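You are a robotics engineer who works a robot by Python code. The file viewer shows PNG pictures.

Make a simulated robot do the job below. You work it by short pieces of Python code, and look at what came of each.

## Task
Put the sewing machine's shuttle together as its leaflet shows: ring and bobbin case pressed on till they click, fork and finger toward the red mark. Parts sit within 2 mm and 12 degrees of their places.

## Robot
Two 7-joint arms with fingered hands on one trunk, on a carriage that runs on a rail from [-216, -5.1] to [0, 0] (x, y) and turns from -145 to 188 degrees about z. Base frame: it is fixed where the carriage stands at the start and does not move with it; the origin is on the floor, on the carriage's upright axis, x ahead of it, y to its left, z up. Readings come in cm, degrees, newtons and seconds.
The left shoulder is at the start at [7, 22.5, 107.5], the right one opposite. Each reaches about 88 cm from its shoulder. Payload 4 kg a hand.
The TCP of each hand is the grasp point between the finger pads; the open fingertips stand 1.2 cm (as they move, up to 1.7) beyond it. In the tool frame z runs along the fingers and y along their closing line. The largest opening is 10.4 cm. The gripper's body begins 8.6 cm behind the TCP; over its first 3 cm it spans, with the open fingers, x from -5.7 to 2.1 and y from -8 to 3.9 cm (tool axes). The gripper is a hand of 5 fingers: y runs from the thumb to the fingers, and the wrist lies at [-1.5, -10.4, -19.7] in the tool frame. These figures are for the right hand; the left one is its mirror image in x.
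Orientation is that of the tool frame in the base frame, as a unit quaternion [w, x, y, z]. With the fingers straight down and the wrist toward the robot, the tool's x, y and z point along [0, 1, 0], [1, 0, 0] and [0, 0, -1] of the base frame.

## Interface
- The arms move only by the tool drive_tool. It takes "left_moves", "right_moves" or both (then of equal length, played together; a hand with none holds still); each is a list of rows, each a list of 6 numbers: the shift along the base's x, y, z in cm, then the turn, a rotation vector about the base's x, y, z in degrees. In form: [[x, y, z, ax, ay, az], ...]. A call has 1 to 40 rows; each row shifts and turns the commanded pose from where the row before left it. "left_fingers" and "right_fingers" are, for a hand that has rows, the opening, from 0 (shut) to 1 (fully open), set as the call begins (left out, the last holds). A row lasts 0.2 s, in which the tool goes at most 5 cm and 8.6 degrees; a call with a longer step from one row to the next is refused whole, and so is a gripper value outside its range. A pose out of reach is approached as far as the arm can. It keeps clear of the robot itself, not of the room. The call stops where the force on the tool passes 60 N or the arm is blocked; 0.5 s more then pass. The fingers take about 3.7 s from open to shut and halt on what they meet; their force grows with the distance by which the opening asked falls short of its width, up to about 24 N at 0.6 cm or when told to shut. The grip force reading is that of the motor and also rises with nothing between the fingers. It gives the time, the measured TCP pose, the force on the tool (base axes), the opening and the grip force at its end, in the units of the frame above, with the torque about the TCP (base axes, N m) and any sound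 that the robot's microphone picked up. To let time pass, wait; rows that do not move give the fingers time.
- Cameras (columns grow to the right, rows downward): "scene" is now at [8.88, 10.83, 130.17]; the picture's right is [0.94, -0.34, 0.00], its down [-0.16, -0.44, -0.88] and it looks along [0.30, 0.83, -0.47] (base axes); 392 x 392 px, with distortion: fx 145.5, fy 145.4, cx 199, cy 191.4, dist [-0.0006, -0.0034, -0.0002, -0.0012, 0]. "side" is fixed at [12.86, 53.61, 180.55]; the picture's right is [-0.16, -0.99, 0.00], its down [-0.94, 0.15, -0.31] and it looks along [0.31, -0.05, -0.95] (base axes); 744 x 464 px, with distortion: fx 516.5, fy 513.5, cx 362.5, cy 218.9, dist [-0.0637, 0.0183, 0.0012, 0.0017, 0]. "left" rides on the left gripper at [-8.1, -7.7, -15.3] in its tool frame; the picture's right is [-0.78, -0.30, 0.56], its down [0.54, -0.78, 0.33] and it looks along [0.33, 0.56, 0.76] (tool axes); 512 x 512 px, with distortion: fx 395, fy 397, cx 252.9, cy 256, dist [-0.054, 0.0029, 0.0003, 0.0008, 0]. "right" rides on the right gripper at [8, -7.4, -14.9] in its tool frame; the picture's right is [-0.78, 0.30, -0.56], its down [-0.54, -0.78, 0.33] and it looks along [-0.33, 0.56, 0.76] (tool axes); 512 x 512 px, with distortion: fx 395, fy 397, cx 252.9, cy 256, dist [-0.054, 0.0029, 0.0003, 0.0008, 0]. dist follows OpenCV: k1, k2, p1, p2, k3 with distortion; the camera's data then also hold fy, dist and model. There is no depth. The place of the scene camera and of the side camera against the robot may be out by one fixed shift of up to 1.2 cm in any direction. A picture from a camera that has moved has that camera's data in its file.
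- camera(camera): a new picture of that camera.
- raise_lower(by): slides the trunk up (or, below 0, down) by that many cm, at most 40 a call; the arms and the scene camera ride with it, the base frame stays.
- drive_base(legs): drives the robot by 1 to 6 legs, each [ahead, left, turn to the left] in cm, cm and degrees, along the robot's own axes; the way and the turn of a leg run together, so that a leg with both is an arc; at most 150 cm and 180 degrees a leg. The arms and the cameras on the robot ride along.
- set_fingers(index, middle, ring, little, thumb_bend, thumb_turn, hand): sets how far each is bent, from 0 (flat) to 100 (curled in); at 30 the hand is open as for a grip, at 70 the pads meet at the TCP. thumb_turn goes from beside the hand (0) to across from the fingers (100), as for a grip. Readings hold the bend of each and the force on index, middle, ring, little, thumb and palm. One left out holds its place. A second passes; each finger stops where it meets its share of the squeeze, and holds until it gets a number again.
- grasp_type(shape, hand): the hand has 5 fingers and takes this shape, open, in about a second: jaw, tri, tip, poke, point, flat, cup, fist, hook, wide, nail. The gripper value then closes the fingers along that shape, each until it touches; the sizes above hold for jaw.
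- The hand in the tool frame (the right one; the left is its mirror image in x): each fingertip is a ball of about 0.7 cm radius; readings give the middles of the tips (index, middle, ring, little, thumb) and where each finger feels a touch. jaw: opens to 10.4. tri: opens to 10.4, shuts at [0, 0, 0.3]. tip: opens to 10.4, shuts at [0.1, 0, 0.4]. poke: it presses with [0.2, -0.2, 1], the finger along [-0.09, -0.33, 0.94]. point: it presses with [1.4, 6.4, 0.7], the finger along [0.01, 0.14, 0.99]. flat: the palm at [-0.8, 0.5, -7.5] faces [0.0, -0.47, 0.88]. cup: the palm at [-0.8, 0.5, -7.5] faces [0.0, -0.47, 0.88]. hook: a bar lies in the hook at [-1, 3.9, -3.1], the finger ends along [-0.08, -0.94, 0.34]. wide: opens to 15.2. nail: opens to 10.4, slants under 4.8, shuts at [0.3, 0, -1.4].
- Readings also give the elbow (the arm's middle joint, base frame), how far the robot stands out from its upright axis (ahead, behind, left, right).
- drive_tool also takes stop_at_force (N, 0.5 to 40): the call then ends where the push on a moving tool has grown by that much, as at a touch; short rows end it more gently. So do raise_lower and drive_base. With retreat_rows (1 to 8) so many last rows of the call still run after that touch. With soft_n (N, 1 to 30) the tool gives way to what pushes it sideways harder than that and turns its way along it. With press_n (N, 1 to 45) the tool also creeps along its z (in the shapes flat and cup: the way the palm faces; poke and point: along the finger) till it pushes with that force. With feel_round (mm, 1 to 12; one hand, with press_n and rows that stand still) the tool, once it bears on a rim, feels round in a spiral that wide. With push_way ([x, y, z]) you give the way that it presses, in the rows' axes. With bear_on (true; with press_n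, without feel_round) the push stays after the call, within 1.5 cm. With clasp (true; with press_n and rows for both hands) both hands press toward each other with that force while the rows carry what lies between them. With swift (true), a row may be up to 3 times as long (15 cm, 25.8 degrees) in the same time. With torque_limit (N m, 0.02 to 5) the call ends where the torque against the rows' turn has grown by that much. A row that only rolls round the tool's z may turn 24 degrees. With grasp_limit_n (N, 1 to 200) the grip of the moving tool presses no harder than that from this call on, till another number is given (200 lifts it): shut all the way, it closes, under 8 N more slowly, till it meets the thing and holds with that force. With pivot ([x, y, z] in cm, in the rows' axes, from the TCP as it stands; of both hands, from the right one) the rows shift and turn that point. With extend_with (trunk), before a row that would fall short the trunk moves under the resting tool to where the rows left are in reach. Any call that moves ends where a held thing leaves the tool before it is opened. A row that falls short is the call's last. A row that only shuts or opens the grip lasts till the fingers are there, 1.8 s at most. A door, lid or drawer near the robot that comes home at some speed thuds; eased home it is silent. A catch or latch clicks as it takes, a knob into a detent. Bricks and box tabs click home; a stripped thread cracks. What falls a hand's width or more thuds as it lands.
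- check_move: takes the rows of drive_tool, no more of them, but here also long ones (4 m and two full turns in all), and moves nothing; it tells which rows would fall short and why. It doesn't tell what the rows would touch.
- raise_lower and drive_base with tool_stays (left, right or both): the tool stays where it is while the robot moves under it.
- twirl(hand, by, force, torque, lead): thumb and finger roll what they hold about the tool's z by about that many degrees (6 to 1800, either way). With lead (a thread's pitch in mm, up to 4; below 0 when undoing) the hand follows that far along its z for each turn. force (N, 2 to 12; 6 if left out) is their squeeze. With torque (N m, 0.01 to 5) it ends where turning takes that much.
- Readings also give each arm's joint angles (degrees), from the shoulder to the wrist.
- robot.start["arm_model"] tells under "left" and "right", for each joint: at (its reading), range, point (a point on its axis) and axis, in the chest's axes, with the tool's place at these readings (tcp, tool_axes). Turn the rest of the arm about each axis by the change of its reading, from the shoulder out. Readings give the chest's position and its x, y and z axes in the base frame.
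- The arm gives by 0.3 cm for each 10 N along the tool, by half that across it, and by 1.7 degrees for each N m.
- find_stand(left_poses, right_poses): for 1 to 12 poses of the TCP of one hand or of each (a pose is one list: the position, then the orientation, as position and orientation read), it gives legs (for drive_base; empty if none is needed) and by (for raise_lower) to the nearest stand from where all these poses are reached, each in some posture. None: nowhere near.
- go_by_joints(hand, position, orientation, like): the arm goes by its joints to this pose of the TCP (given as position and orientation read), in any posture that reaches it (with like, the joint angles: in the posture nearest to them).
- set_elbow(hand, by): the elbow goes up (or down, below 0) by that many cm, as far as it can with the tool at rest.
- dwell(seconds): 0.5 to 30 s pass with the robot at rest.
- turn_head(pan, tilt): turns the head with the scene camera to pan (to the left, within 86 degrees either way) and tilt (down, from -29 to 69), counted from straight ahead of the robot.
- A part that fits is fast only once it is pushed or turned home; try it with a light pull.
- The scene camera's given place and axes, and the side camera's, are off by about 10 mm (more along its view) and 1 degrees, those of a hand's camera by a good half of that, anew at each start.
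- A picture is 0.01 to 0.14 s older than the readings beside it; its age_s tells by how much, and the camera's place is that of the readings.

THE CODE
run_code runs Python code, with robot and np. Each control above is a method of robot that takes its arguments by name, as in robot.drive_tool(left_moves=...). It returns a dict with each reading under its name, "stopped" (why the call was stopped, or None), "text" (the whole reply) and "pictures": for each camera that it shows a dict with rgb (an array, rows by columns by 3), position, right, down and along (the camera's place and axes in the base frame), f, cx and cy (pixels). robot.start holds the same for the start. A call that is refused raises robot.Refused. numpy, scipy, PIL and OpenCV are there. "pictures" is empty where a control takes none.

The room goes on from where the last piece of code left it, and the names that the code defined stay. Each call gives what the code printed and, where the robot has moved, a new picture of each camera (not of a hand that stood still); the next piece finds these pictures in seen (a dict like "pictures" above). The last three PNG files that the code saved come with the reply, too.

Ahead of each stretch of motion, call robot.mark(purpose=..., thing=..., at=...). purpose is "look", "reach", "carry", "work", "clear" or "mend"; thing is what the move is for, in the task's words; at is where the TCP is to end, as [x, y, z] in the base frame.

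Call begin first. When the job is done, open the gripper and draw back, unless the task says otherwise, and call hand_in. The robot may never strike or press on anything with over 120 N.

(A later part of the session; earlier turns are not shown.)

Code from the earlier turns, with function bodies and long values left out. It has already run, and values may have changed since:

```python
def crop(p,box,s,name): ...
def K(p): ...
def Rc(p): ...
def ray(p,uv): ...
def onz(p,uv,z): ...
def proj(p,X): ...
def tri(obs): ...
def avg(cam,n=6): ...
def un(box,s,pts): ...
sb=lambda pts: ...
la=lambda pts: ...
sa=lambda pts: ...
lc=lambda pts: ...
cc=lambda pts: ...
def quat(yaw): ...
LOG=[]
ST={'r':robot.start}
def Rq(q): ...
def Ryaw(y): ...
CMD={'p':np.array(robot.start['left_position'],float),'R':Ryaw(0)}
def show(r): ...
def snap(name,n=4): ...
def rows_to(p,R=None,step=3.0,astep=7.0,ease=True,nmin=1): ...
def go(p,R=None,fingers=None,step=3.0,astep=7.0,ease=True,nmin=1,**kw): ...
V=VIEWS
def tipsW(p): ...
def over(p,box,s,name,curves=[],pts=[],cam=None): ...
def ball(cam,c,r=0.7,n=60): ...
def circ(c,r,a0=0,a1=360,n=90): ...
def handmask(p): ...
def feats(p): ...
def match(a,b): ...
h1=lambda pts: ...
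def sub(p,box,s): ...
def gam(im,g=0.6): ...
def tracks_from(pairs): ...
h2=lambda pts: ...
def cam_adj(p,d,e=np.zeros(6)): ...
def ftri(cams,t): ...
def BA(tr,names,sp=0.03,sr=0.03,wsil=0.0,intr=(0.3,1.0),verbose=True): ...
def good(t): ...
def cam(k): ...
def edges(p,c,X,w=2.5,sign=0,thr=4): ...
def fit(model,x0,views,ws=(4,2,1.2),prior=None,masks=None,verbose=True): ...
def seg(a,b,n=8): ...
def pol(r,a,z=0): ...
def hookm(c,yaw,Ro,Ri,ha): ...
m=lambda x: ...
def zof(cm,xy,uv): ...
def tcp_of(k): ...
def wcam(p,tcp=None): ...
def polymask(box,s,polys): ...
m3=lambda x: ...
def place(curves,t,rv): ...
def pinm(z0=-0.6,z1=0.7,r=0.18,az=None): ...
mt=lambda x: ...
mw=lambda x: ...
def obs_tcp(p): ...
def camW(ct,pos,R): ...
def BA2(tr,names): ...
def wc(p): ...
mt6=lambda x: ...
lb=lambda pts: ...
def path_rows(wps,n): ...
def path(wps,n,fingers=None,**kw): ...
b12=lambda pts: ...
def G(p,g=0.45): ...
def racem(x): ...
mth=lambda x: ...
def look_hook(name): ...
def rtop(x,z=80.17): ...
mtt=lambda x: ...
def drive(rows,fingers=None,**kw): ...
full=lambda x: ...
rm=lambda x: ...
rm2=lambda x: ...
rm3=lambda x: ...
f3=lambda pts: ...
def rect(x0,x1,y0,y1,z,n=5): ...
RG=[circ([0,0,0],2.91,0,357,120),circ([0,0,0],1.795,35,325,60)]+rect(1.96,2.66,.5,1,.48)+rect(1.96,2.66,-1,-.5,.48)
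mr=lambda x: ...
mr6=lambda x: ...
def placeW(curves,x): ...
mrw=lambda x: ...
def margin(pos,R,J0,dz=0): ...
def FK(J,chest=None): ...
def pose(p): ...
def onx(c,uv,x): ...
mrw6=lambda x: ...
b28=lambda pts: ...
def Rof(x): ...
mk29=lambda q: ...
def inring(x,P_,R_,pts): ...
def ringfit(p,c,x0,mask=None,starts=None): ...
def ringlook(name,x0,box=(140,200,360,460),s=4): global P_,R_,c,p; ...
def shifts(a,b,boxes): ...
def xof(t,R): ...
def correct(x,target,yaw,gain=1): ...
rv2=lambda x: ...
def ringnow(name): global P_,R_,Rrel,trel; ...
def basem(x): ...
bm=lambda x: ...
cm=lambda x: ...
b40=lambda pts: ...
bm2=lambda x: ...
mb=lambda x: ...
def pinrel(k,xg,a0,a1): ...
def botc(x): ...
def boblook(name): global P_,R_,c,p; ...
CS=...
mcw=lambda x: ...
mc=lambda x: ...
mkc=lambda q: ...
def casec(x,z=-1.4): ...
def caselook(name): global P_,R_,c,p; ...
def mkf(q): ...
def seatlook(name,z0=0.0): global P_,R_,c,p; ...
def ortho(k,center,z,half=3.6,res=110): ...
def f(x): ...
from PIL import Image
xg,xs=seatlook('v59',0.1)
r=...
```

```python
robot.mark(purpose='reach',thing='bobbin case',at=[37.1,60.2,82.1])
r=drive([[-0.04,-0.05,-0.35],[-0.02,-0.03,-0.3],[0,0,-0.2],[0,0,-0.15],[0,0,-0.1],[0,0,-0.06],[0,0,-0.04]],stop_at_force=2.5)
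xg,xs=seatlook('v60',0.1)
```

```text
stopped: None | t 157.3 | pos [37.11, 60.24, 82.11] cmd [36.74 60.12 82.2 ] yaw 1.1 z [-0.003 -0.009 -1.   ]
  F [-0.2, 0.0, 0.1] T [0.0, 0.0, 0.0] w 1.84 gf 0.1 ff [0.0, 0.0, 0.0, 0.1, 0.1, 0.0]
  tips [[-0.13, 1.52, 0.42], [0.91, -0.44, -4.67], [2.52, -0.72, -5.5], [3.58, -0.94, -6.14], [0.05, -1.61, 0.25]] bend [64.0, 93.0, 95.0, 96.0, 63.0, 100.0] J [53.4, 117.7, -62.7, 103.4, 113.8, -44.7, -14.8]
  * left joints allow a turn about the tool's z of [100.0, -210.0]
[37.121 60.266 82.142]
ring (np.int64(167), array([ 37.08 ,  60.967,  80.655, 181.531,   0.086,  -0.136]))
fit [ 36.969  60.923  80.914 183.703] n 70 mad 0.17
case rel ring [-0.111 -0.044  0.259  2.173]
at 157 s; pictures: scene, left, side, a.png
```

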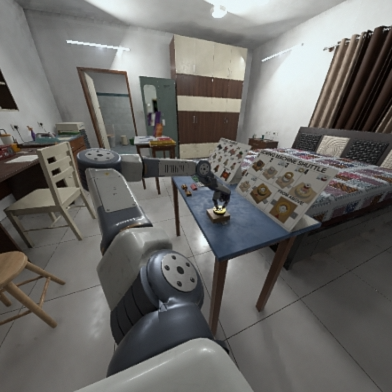

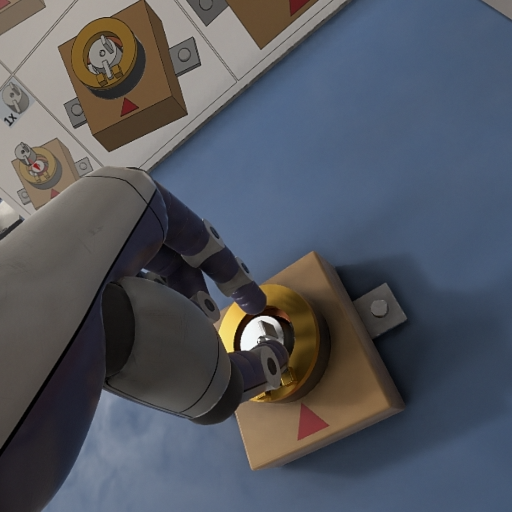

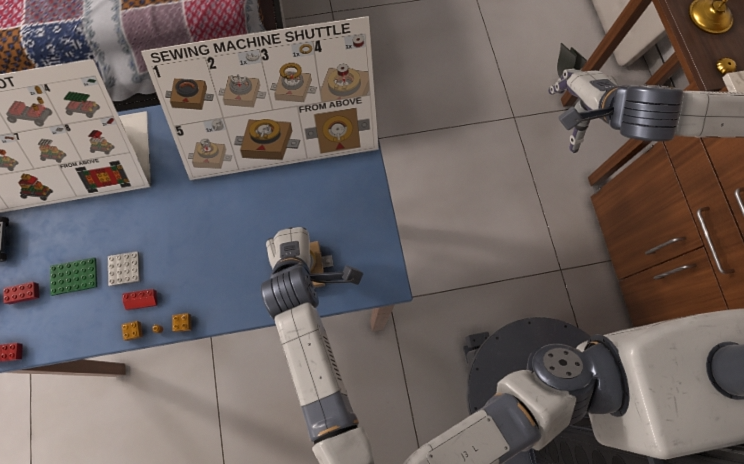

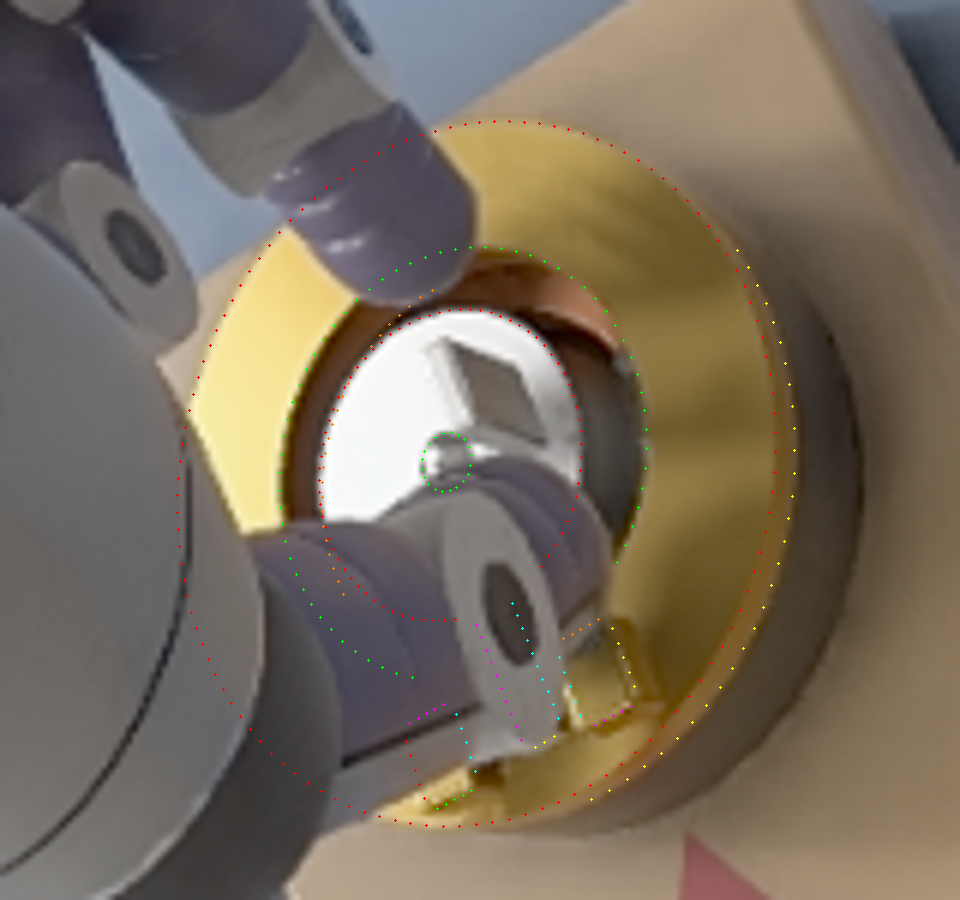

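```python
robot.mark(purpose='work',thing='bobbin case',at=[37.1,60.2,82.35])
r=drive([[0,0,0]]*3,fingers=0.0,grasp_limit_n=5)
print(r['text'][:1200])
xg,xs=seatlook('v61',0.1)
```

```text
stopped: None | t 159.0 | pos [37.1, 60.21, 82.11] cmd [36.74 60.12 82.2 ] yaw 1.1 z [-0.004 -0.007 -1.   ]
  F [0.3, 0.2, 0.5] T [0.02, -0.01, -0.04] w 0.47 gf 5.2 ff [4.3, 0.0, 0.0, 0.0, 4.3, 0.1]
  tips [[-0.11, 0.8, 0.45], [0.83, -0.4, -5.51], [2.46, -0.72, -6.27], [3.62, -0.77, -6.73], [-0.06, -1.11, 0.31]] bend [68.0, 98.0, 100.0, 100.0, 67.0, 100.0] J [53.4, 117.7, -62.7, 103.4, 113.7, -44.7, -14.8]
  * left_mean force [0.01, 0.1, -0.03]
  * left_touch [[-0.14, 0.39, 0.4], None, None, None, [-0.01, -0.42, 0.28]]
  * right_mean force [0.14, -0.08, -0.04]
  * left joints allow a turn about the tool's z of [100.0, -210.0]
clock: 159.0
left_position: [37.1, 60.21, 82.11]
left_orientation: [0.001, 0.7, 0.714, -0.004]
left_ft_force: [0.3, 0.2, 0.5]
left_mean force: [0.01, 0.1, -0.03]
left_ft_torque: [0.02, -0.01, -0.04]
left_gripper_width: 0.47
left_gripper_force: 5.2
left_shape: tip
left_bend: [68.0, 98.0, 100.0, 100.0, 67.0, 100.0]
left_finger forces: [4.3, 0.0, 0.0, 0.0, 4.3, 0.1]
left_fingertips: [[-0.11, 0.8, 0.45], [0.83, -0.4, -5.51], [2.46, -0.72, -6.27], [3.62, -0.77, -6.73], [-0.06, -1.11, 0.31]]
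left_touch: [[-0.14, 0.39, 0.4], -, -, -, [-0.01, -0.42, 0.28]]
left_joint angles: [53.4, 117.7, -62.7, 103.4, 113.7, -44.7, -14.8]
left_elbow: [-4.01, 53.81, 106.49]
right_position: [51.12, 9.97, 100.07]
right_orientation: [0.0, 0.708, 0.706, 0.0]
right_ft_force: [0.9, 0.0, 0.3]
right_mean force: [0.14, -0.08, -0.04]
right_ft_torque: [0.02, 0.01, -0.02]
right_gripper_width: 10.36
right_gripper_force: 0.0
right_shape: jaw
right_bend: [30.0, 30.0, 30.0, 30.0, 30.0, 97.0]
right_finger forces: [0.0, 0.1, 0.1, 0.0, 0.0, 0.0]
right_fingertips: [[0.53, 5.79, 0.31], [-1.09, 5.89, 0.41], [-2.81, 5.93, 0.0], [-4.29, 5.66, -1.92], [0.02, -5.93, 0.22]]
right_joint angles: [120.4, 4.1, -86.1, 86.2, -96.8, 93.0, 
[37.107 60.267 82.142]
ring (np.int64(173), array([ 37.062,  60.982,  80.677, 179.856,   0.108,   0.395]))
fit [ 37.042  60.992  80.807 179.574] n 38 mad 0.15
case rel ring [-0.02   0.01   0.13  -0.282]
at 159 s; pictures: scene, left, side, a.png
```

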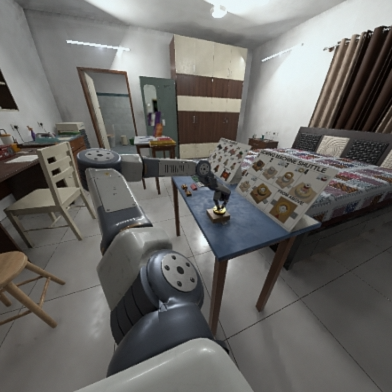

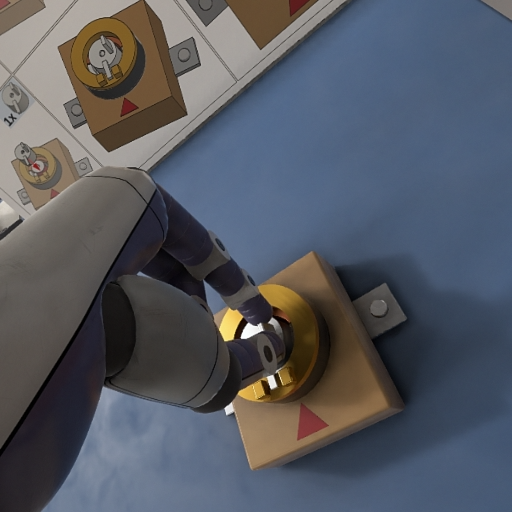

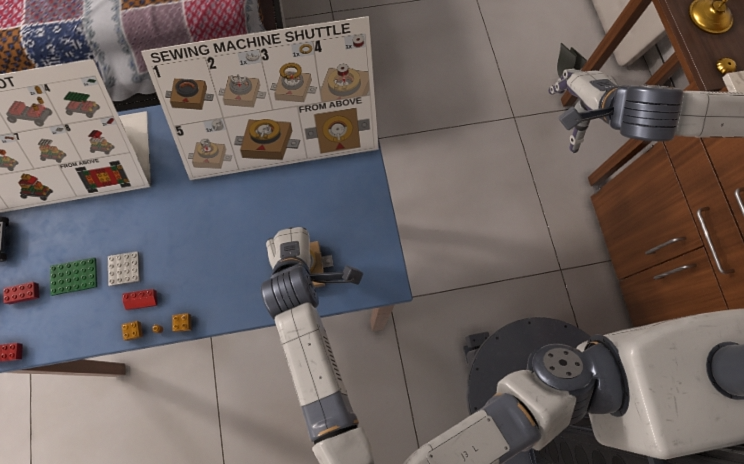

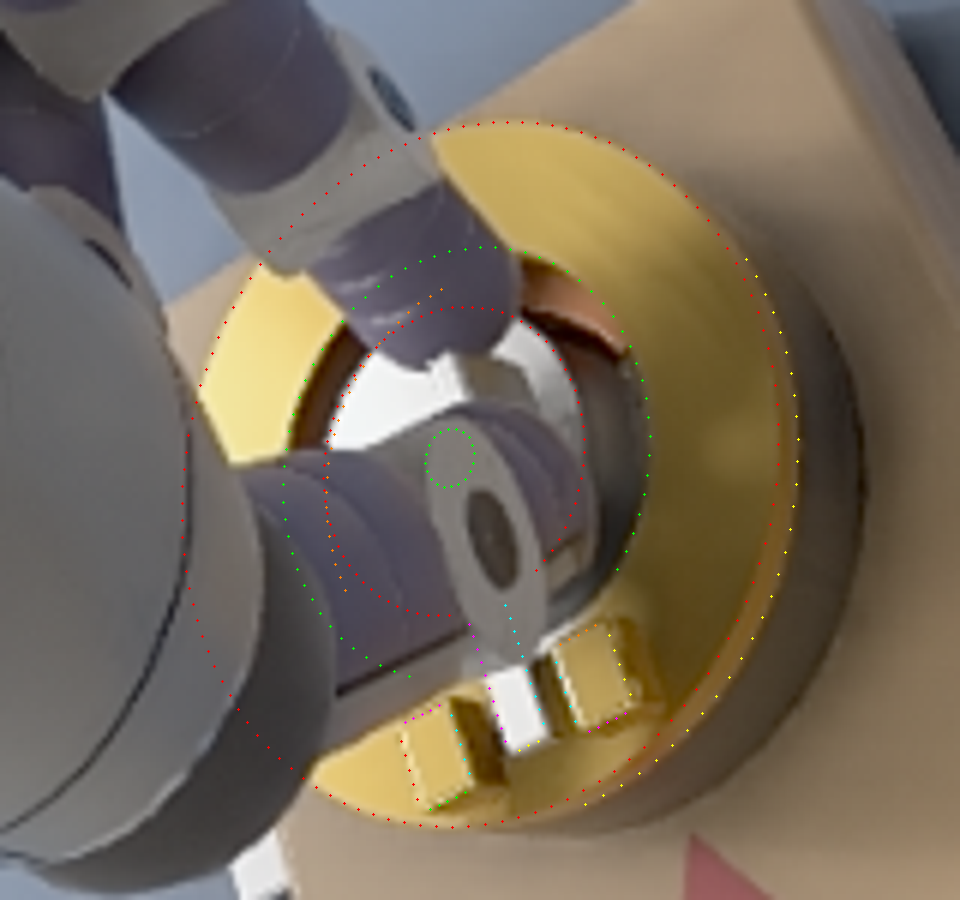

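```python
r=drive([[0,0,0.06]]*6+[[0,0,0]]*3,stop_at_force=1.8)
xg,xs=seatlook('v62',0.15)
```

```text
stopped: stopped in row 5 (left hand): the force on the tool changed by as much as was asked; the commanded pose now lies on the row's line, as far along as the tool got | t 160.6 | pos [36.98, 60.16, 82.21] cmd [36.74  60.12  82.325] yaw 1.1 z [-0.004 -0.007 -1.   ]
  F [0.2, 1.0, -1.2] T [-0.04, -0.04, -0.03] w 0.42 gf 5.4 ff [4.2, 0.0, 0.0, 0.0, 4.0, 0.0]
  tips [[-0.11, 0.8, 0.45], [0.83, -0.25, -5.75], [2.5, -0.61, -6.46], [3.64, -0.64, -7.0], [-0.06, -1.11, 0.31]] bend [68.0, 99.0, 100.0, 100.0, 67.0, 100.0] J [53.6, 117.9, -62.7, 103.5, 113.9, -44.9, -14.9]
  * left_touch [[-0.08, 0.3, 0.41], None, None, None, [0.03, -0.48, 0.36]]
  * left joints allow a turn about the tool's z of [90.0, -210.0]
  * stopped in row 5 (left hand) the force on the tool changed by as much as was asked; the commanded pose now lies on the row's line, as far along as the tool got
[37.011 60.238 82.211]
ring (np.int64(170), array([ 37.063,  60.939,  80.63 , 179.873,   0.442,   0.438]))
fit [ 36.978  60.937  80.813 178.157] n 36 mad 0.12
case rel ring [-0.084 -0.001  0.183 -1.716]
at 161 s; pictures: scene, side, a.png
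```

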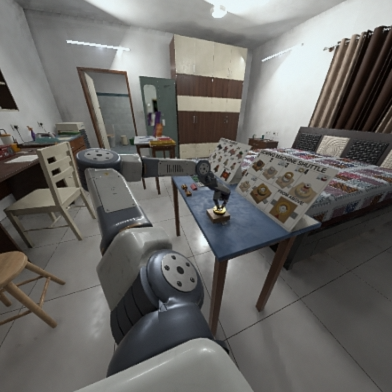

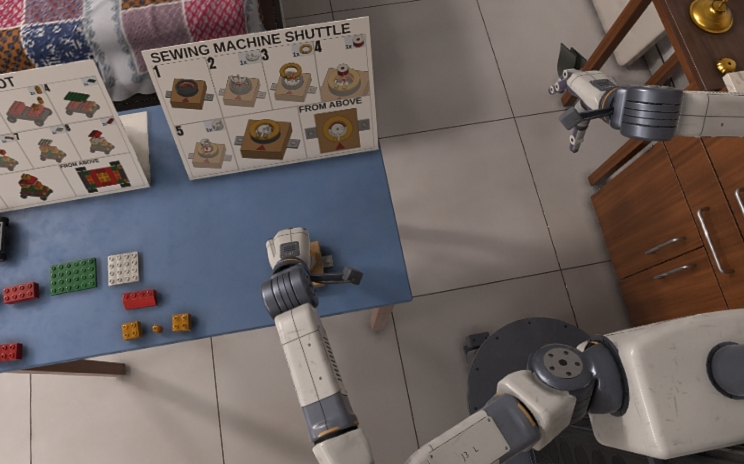

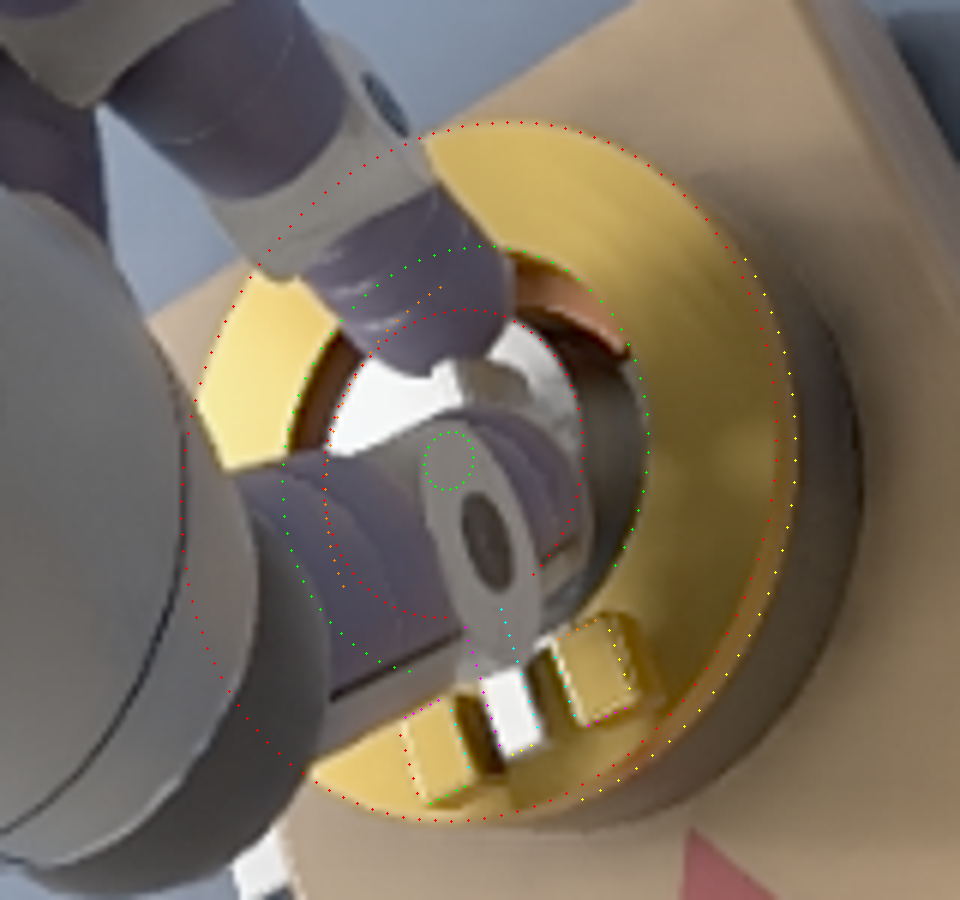

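```python
r=robot.dwell(seconds=0.5); show(r); print(r.get('left_mean force'), r['left_ft_force'])
```

```text
stopped: None | t 161.1 | pos [37.03, 60.14, 82.19] cmd [36.74  60.12  82.325] yaw 1.1 z [-0.004 -0.007 -1.   ]
  F [0.1, 0.7, -0.7] T [0.0, 0.01, 0.01] w 0.42 gf 5.0 ff [4.1, 0.0, 0.0, 0.0, 4.0, 0.1]
  tips [[-0.11, 0.8, 0.45], [0.83, -0.25, -5.75], [2.5, -0.61, -6.46], [3.64, -0.64, -7.0], [-0.06, -1.11, 0.31]] bend [68.0, 99.0, 100.0, 100.0, 67.0, 100.0] J [53.5, 117.8, -62.6, 103.5, 113.8, -44.9, -14.8]
  * left_mean force [0.46, -0.57, -1.49]
  * left_touch [[-0.11, 0.24, 0.41], None, None, None, [0.02, -0.45, 0.36]]
  * right_mean force [0.04, -0.04, -0.29]
[0.46, -0.57, -1.49] [0.1, 0.7, -0.7]
at 161 s; pictures: scene, side
```

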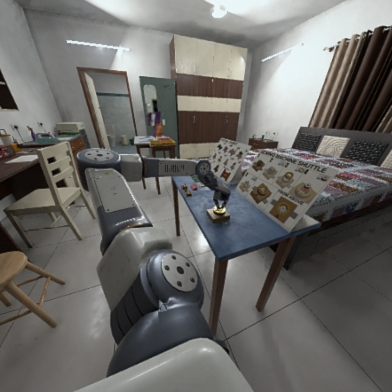

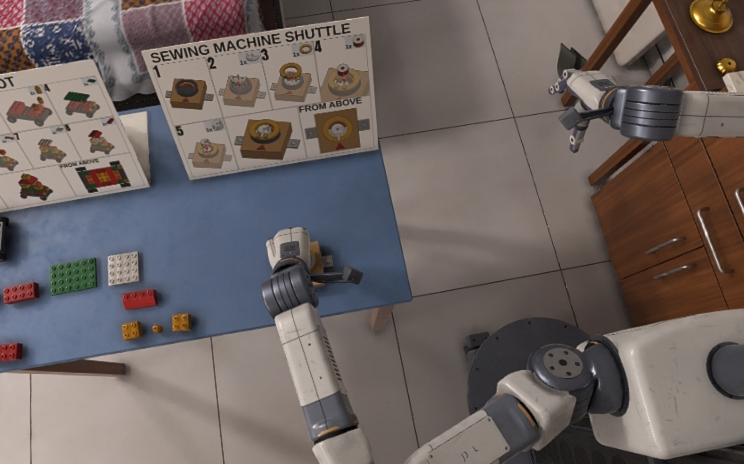

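```python
robot.mark(purpose='clear',thing='bobbin case',at=[28.0,58.5,94.0])
r=drive([[0,0,0]]*3+[[0,0,0.15],[0,0,0.3],[0,0,0.45],[0,0,0.5],[-0.1,0,0.48]],fingers=0.15,stop_at_force=4)
xg,xs=seatlook('v63',0.12)
```

```text
stopped: None | t 164.1 | pos [37.05, 60.17, 84.18] cmd [36.64  60.12  84.205] yaw 1.1 z [-0.003 -0.009 -1.   ]
  F [0.7, 0.2, 0.6] T [0.0, 0.0, 0.0] w 1.45 gf 0.1 ff [0.1, 0.0, 0.0, 0.0, 0.1, 0.0]
  tips [[-0.06, 1.5, 0.56], [0.9, -0.36, -4.67], [2.5, -0.7, -5.63], [3.77, -0.81, -6.21], [0.07, -1.61, 0.36]] bend [62.0, 93.0, 95.0, 97.0, 64.0, 100.0] J [53.6, 118.4, -59.7, 103.1, 114.4, -47.9, -14.3]
  * left joints allow a turn about the tool's z of [90.0, -210.0]
[37.027 60.149 84.174]
ring (np.int64(200), array([ 37.101,  60.938,  80.593, 179.748,  -0.171,   0.265]))
fit [ 37.073  60.923  80.791 179.29 ] n 77 mad 0.10
case rel ring [-0.028 -0.015  0.198 -0.457]
at 164 s; pictures: scene, left, side, a.png
```

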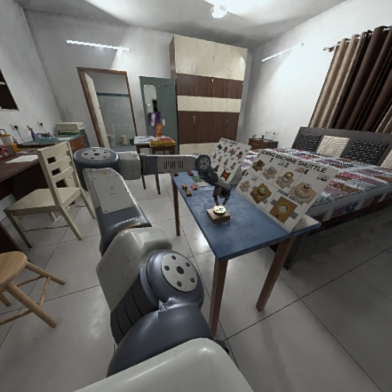

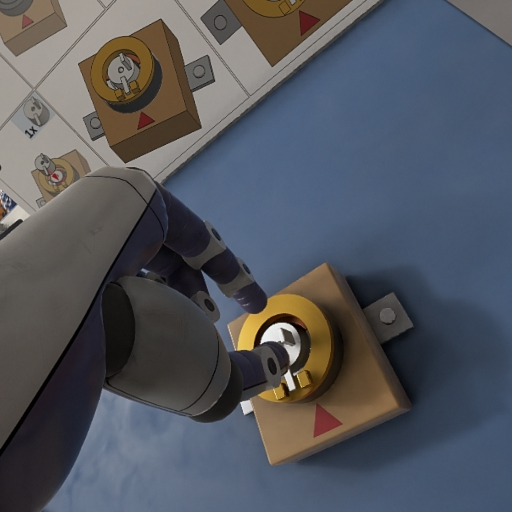

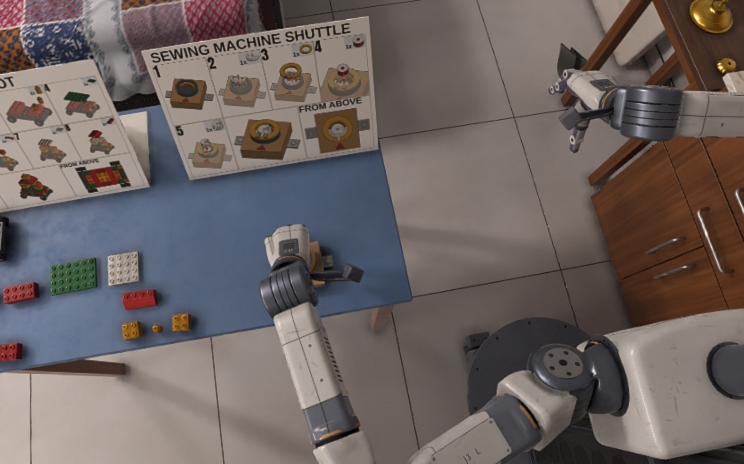

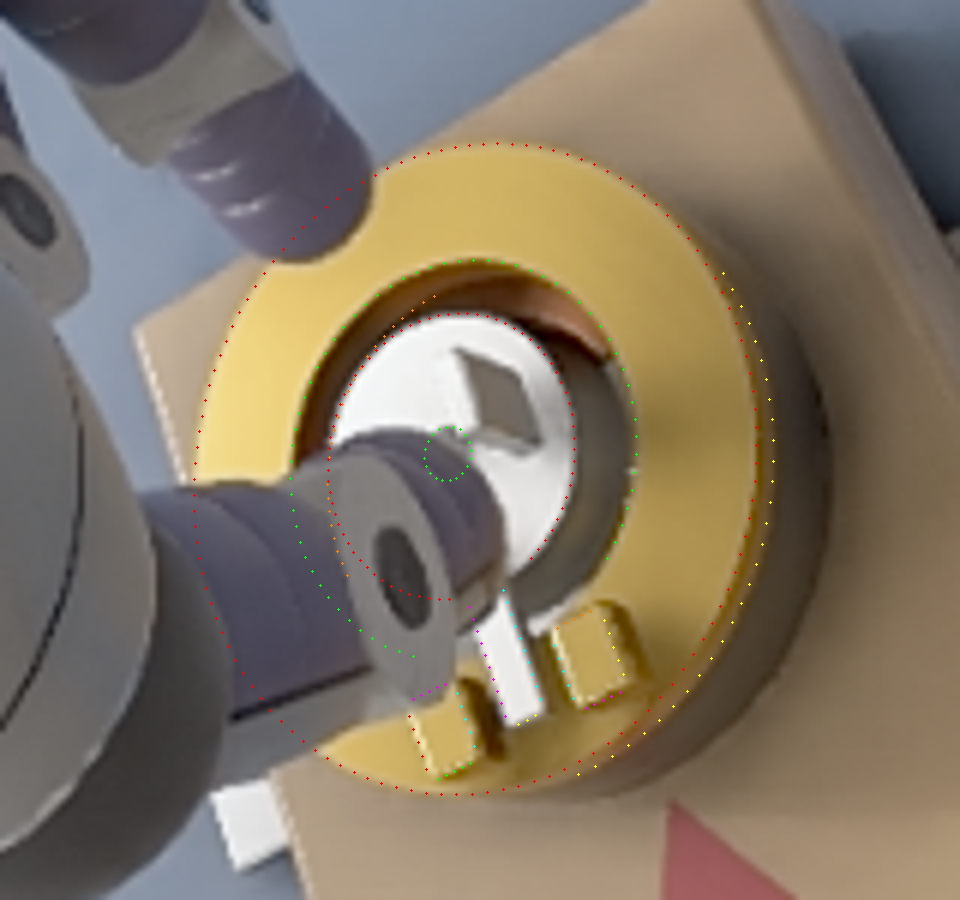

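```python
wps=[(0.35,[35.0,60.4,87.2],1),(1.0,[25.6,62.2,91.0],1)]
rows=path_rows(wps,11); print(np.round(np.array(rows),2)); print(robot.check_move(left_moves=rows)['text'])
```

```text
max step 1.95 0.0
[[-0.16  0.03  0.38  0.   -0.    0.  ]
 [-0.41  0.07  0.89  0.   -0.    0.  ]
 [-0.56  0.1   1.03  0.   -0.    0.  ]
 [-0.62  0.11  0.8   0.   -0.   -0.  ]
 [-1.05  0.19  0.69  0.   -0.    0.  ]
 [-1.54  0.29  0.72  0.   -0.   -0.  ]
 [-1.79  0.34  0.7   0.   -0.    0.  ]
 [-1.8   0.35  0.63  0.   -0.   -0.  ]
 [-1.58  0.31  0.51  0.   -0.    0.  ]
 [-1.12  0.22  0.34  0.   -0.    0.  ]
 [-0.43  0.08  0.12  0.   -0.    0.  ]]
every row is in reach
left fingertips at the last pose, as now bent (base frame): [[27.4, 62.2, 90.4], [25.5, 63.1, 95.6], [25.2, 64.7, 96.5], [25.1, 65.9, 97.1], [24.3, 62.2, 90.6]]
at 164 s; pictures: scene, side
```

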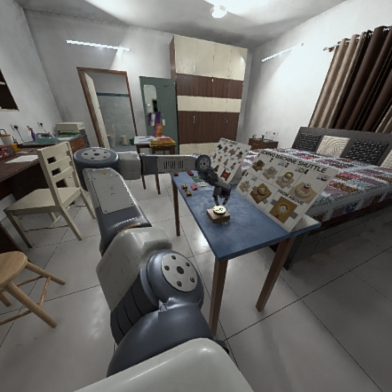

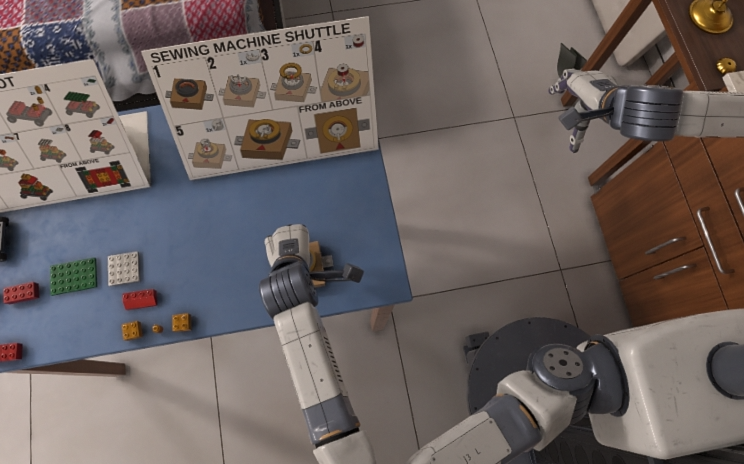

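```python
robot.mark(purpose='clear',thing='bobbin case',at=[25.9,62.2,91.0])
r=path(wps,13,fingers=1.0)
p=snap('v64',12);c=wc(p);pg=G(p,.6)
xg,model=ringfit(p,c,np.array([37.08,60.97,80.6,180,0,0]))
xs=fit(lambda x:placeW(CS,[*x[:4]]),[xg[0],xg[1],xg[2]+0.1,180.],[(pg,c)],ws=(3,2,1.2))
print('case rel ring',xs[:4]-xg[:4])
u=proj(c,xg[:3])[0].astype(int)
over(pg,(u[0]-55,u[1]-50,u[0]+65,u[1]+70),8,'a.png',model(xg)+placeW(CS,xs),cam=c)
```

```text
max step 1.67 0.0
stopped: None | t 166.9 | pos [26.07, 62.31, 90.99] cmd [25.6 62.2 91. ] yaw 1.1 z [-0.003 -0.009 -1.   ]
  F [0.6, -0.1, 0.0] T [-0.01, 0.01, -0.02] w 9.68 gf 0.1 ff [0.0, 0.0, 0.0, 0.0, 0.1, 0.1]
  tips [[-0.02, 5.64, 0.26], [0.9, -0.36, -4.67], [2.5, -0.7, -5.63], [3.77, -0.81, -6.21], [-0.06, -5.93, 0.19]] bend [31.0, 93.0, 95.0, 97.0, 33.0, 97.0] J [65.2, 133.0, -61.9, 103.1, 124.7, -61.7, -27.2]
  * left joints allow a turn about the tool's z of [140.0, -220.0]
ring (np.int64(221), array([ 37.144,  60.988,  80.535, 180.634,   0.146,   0.023]))
fit [ 36.919  60.951  80.96  179.559] n 109 mad 0.11
case rel ring [-0.225 -0.036  0.425 -1.075]
at 168 s; pictures: scene, left, side, a.png
```

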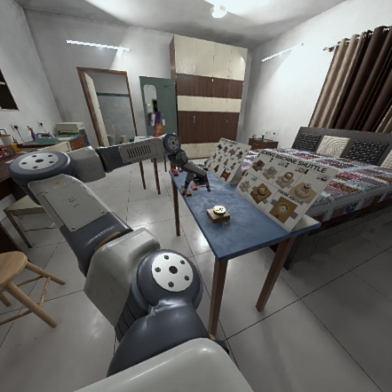

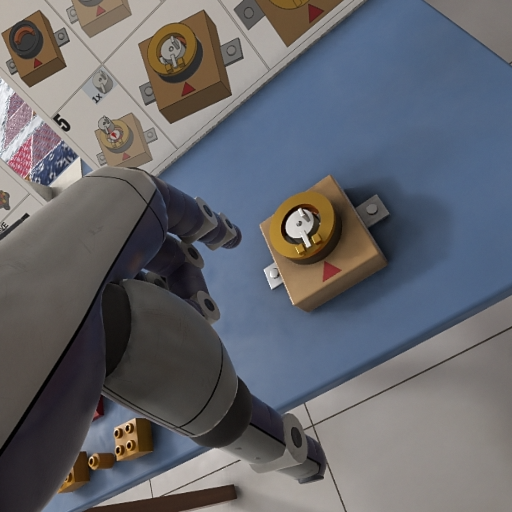

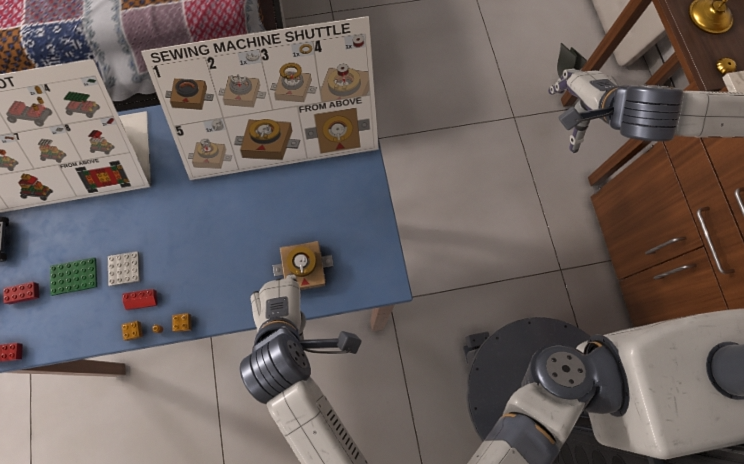

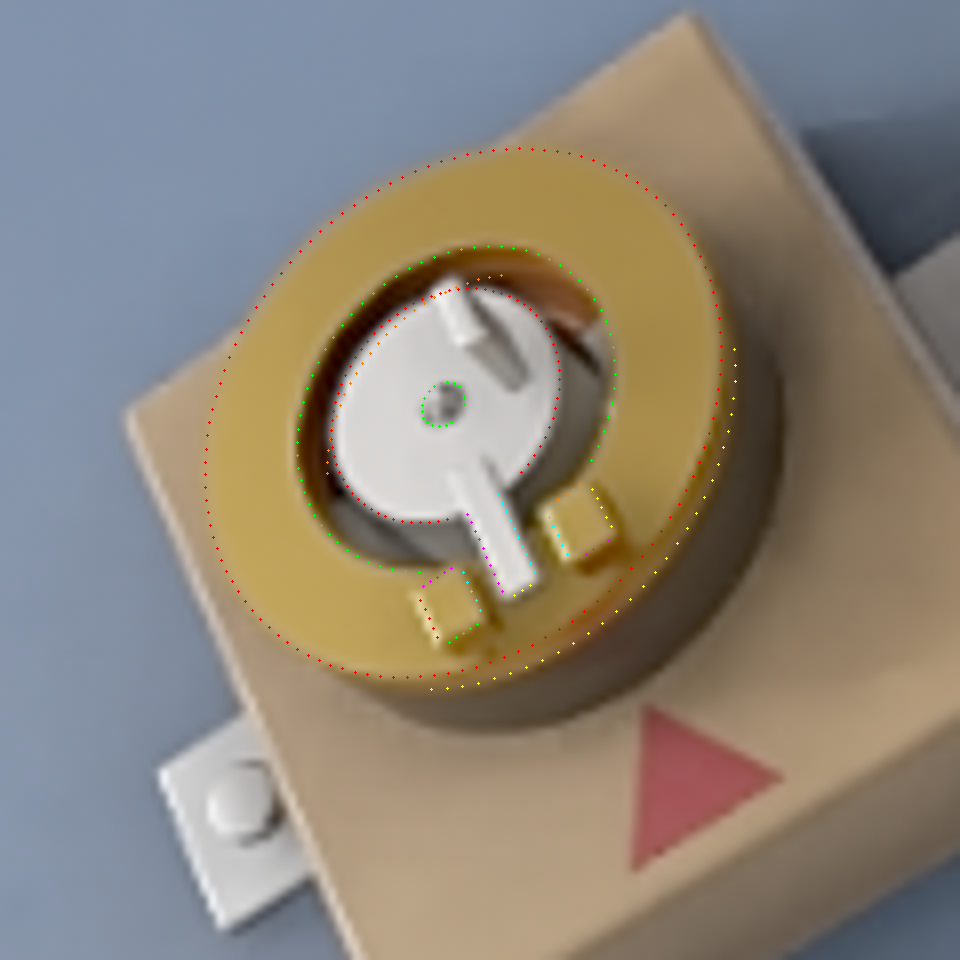

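```python
A=np.zeros((3,3));b=np.zeros(3)
for nm,rel in (('v63',[-0.028,-0.015,0.198]),('v64',[-0.225,-0.036,0.425])):
    d=np.array([37.08,60.97,80.6])-wc(V[nm])['position'];d/=np.linalg.norm(d);M=np.eye(3)-np.outer(d,d);A+=M;b+=M@np.array(rel)
print('case rel ring',np.linalg.solve(A,b))
ps=avg('side',16)
def cr(p,box,s):
    im=Image.fromarray(np.clip(p['rgb'],0,255).astype(np.uint8)).crop(box);return im.resize((im.width*s,im.height*s),Image.BICUBIC)
W=Image.new('RGB',(1260,1200))
W.paste(cr(G(V['v63'],.6),(80,25,170,135),7),(0,0));W.paste(cr(G(V['v64'],.6),(260,178,350,288),7),(630,0))
W.paste(cr(G(ps,.6),(303,108,373,156),9),(0,770));W.paste(cr(G(ps,.6),(268,240,338,288),9),(630,770))
W.save('a.png')
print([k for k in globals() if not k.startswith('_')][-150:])
```

```text
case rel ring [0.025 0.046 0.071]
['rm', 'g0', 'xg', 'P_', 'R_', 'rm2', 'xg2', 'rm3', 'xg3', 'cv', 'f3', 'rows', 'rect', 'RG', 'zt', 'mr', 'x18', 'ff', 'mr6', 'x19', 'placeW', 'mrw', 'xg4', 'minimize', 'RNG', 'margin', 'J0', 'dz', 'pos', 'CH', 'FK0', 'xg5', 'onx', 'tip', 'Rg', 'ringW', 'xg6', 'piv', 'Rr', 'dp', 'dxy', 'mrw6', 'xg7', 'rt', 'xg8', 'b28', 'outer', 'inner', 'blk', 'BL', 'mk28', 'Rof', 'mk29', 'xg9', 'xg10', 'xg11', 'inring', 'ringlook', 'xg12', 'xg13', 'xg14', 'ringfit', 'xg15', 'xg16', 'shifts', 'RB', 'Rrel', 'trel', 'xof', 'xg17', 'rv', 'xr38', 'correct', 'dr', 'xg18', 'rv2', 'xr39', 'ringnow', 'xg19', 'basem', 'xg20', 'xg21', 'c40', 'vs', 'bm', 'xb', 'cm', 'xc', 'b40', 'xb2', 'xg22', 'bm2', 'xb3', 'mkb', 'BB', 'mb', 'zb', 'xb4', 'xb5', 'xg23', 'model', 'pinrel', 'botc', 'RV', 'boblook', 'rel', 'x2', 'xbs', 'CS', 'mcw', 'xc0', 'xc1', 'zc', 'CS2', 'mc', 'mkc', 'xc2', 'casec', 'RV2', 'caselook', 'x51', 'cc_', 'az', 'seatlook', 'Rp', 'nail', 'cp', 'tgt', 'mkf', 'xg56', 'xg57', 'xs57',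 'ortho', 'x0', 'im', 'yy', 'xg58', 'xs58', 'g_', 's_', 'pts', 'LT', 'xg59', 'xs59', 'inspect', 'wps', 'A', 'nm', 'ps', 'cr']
at 172 s; pictures: a.png
```

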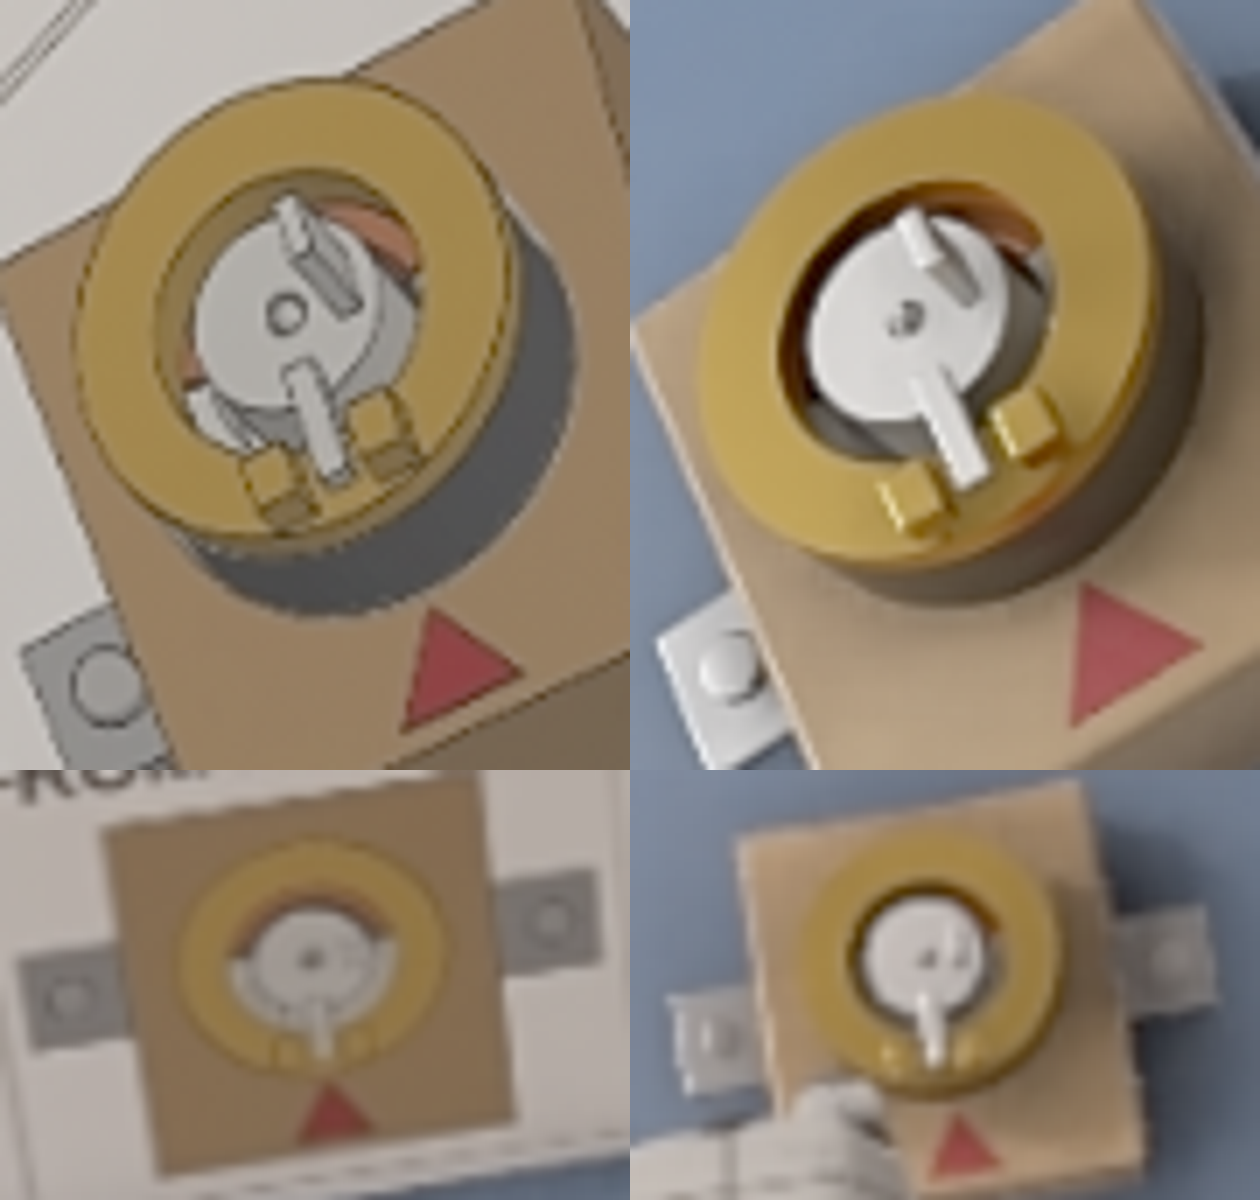

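```python
import cv2
from PIL import ImageDraw
def orth(p,c,cen,z,h=2.2,n=620,gam=0.45):
    g=np.linspace(h,-h,n);X,Y=np.meshgrid(g,g,indexing='ij')
    P3=np.c_[cen[0]+X.ravel(),cen[1]+Y.ravel(),np.full(n*n,z)]
    uv=proj(c,P3).reshape(n,n,2).astype(np.float32)
    im=cv2.remap(np.asarray(G(p,gam)['rgb'],np.float32),uv[...,0],uv[...,1],cv2.INTER_CUBIC)
    im=Image.fromarray(np.clip((im-40)*1.35,0,255).astype(np.uint8));d=ImageDraw.Draw(im)
    for a in range(0,360,10):
        t=np.radians(a+1.7);q=[(n/2-r_*np.sin(t)*n/2/h,n/2-r_*np.cos(t)*n/2/h) for r_ in ((1.9,2.15) if a%90==0 else (2.05,2.15))]
        d.line(q,fill=(255,0,0) if a%90==0 else (0,0,255))
    return im
W=Image.new('RGB',(1240,620))
W.paste(orth(V['v64'],wc(V['v64']),[37.144,60.988],80.535-0.72),(0,0))
W.paste(orth(V['v63'],wc(V['v63']),[37.101,60.938],80.593-0.72),(620,0))
W.save('a.png')
```

```text
at 172 s; pictures: a.png
```

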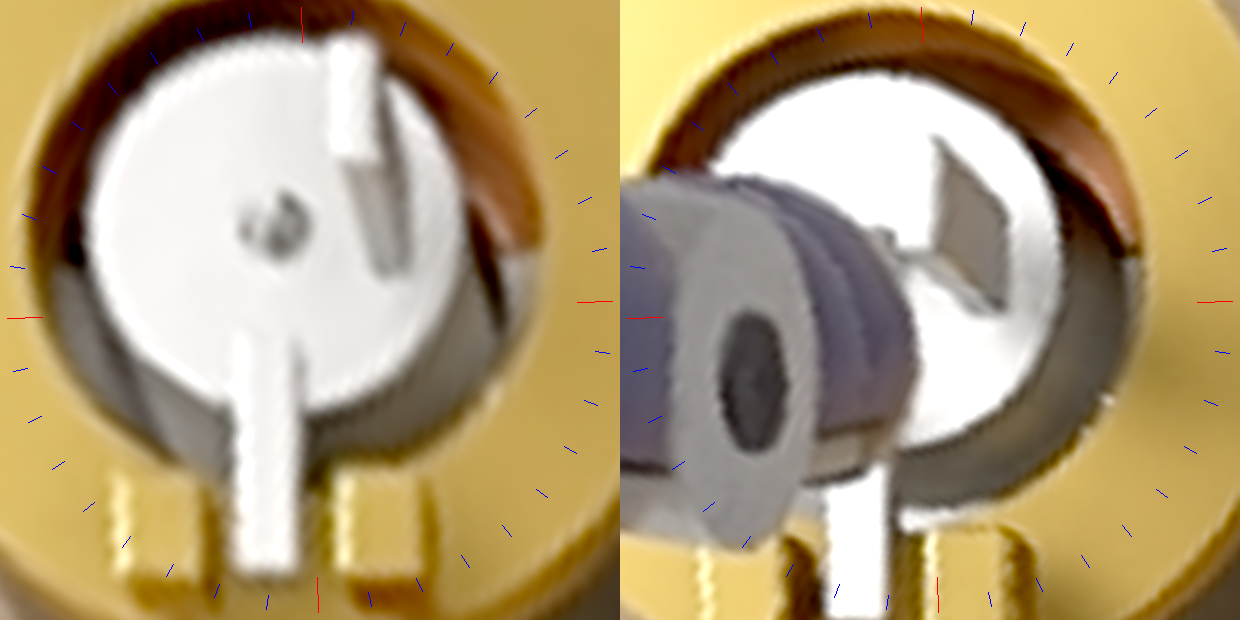

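Request:
hand_in()

```text
Handed in.
```

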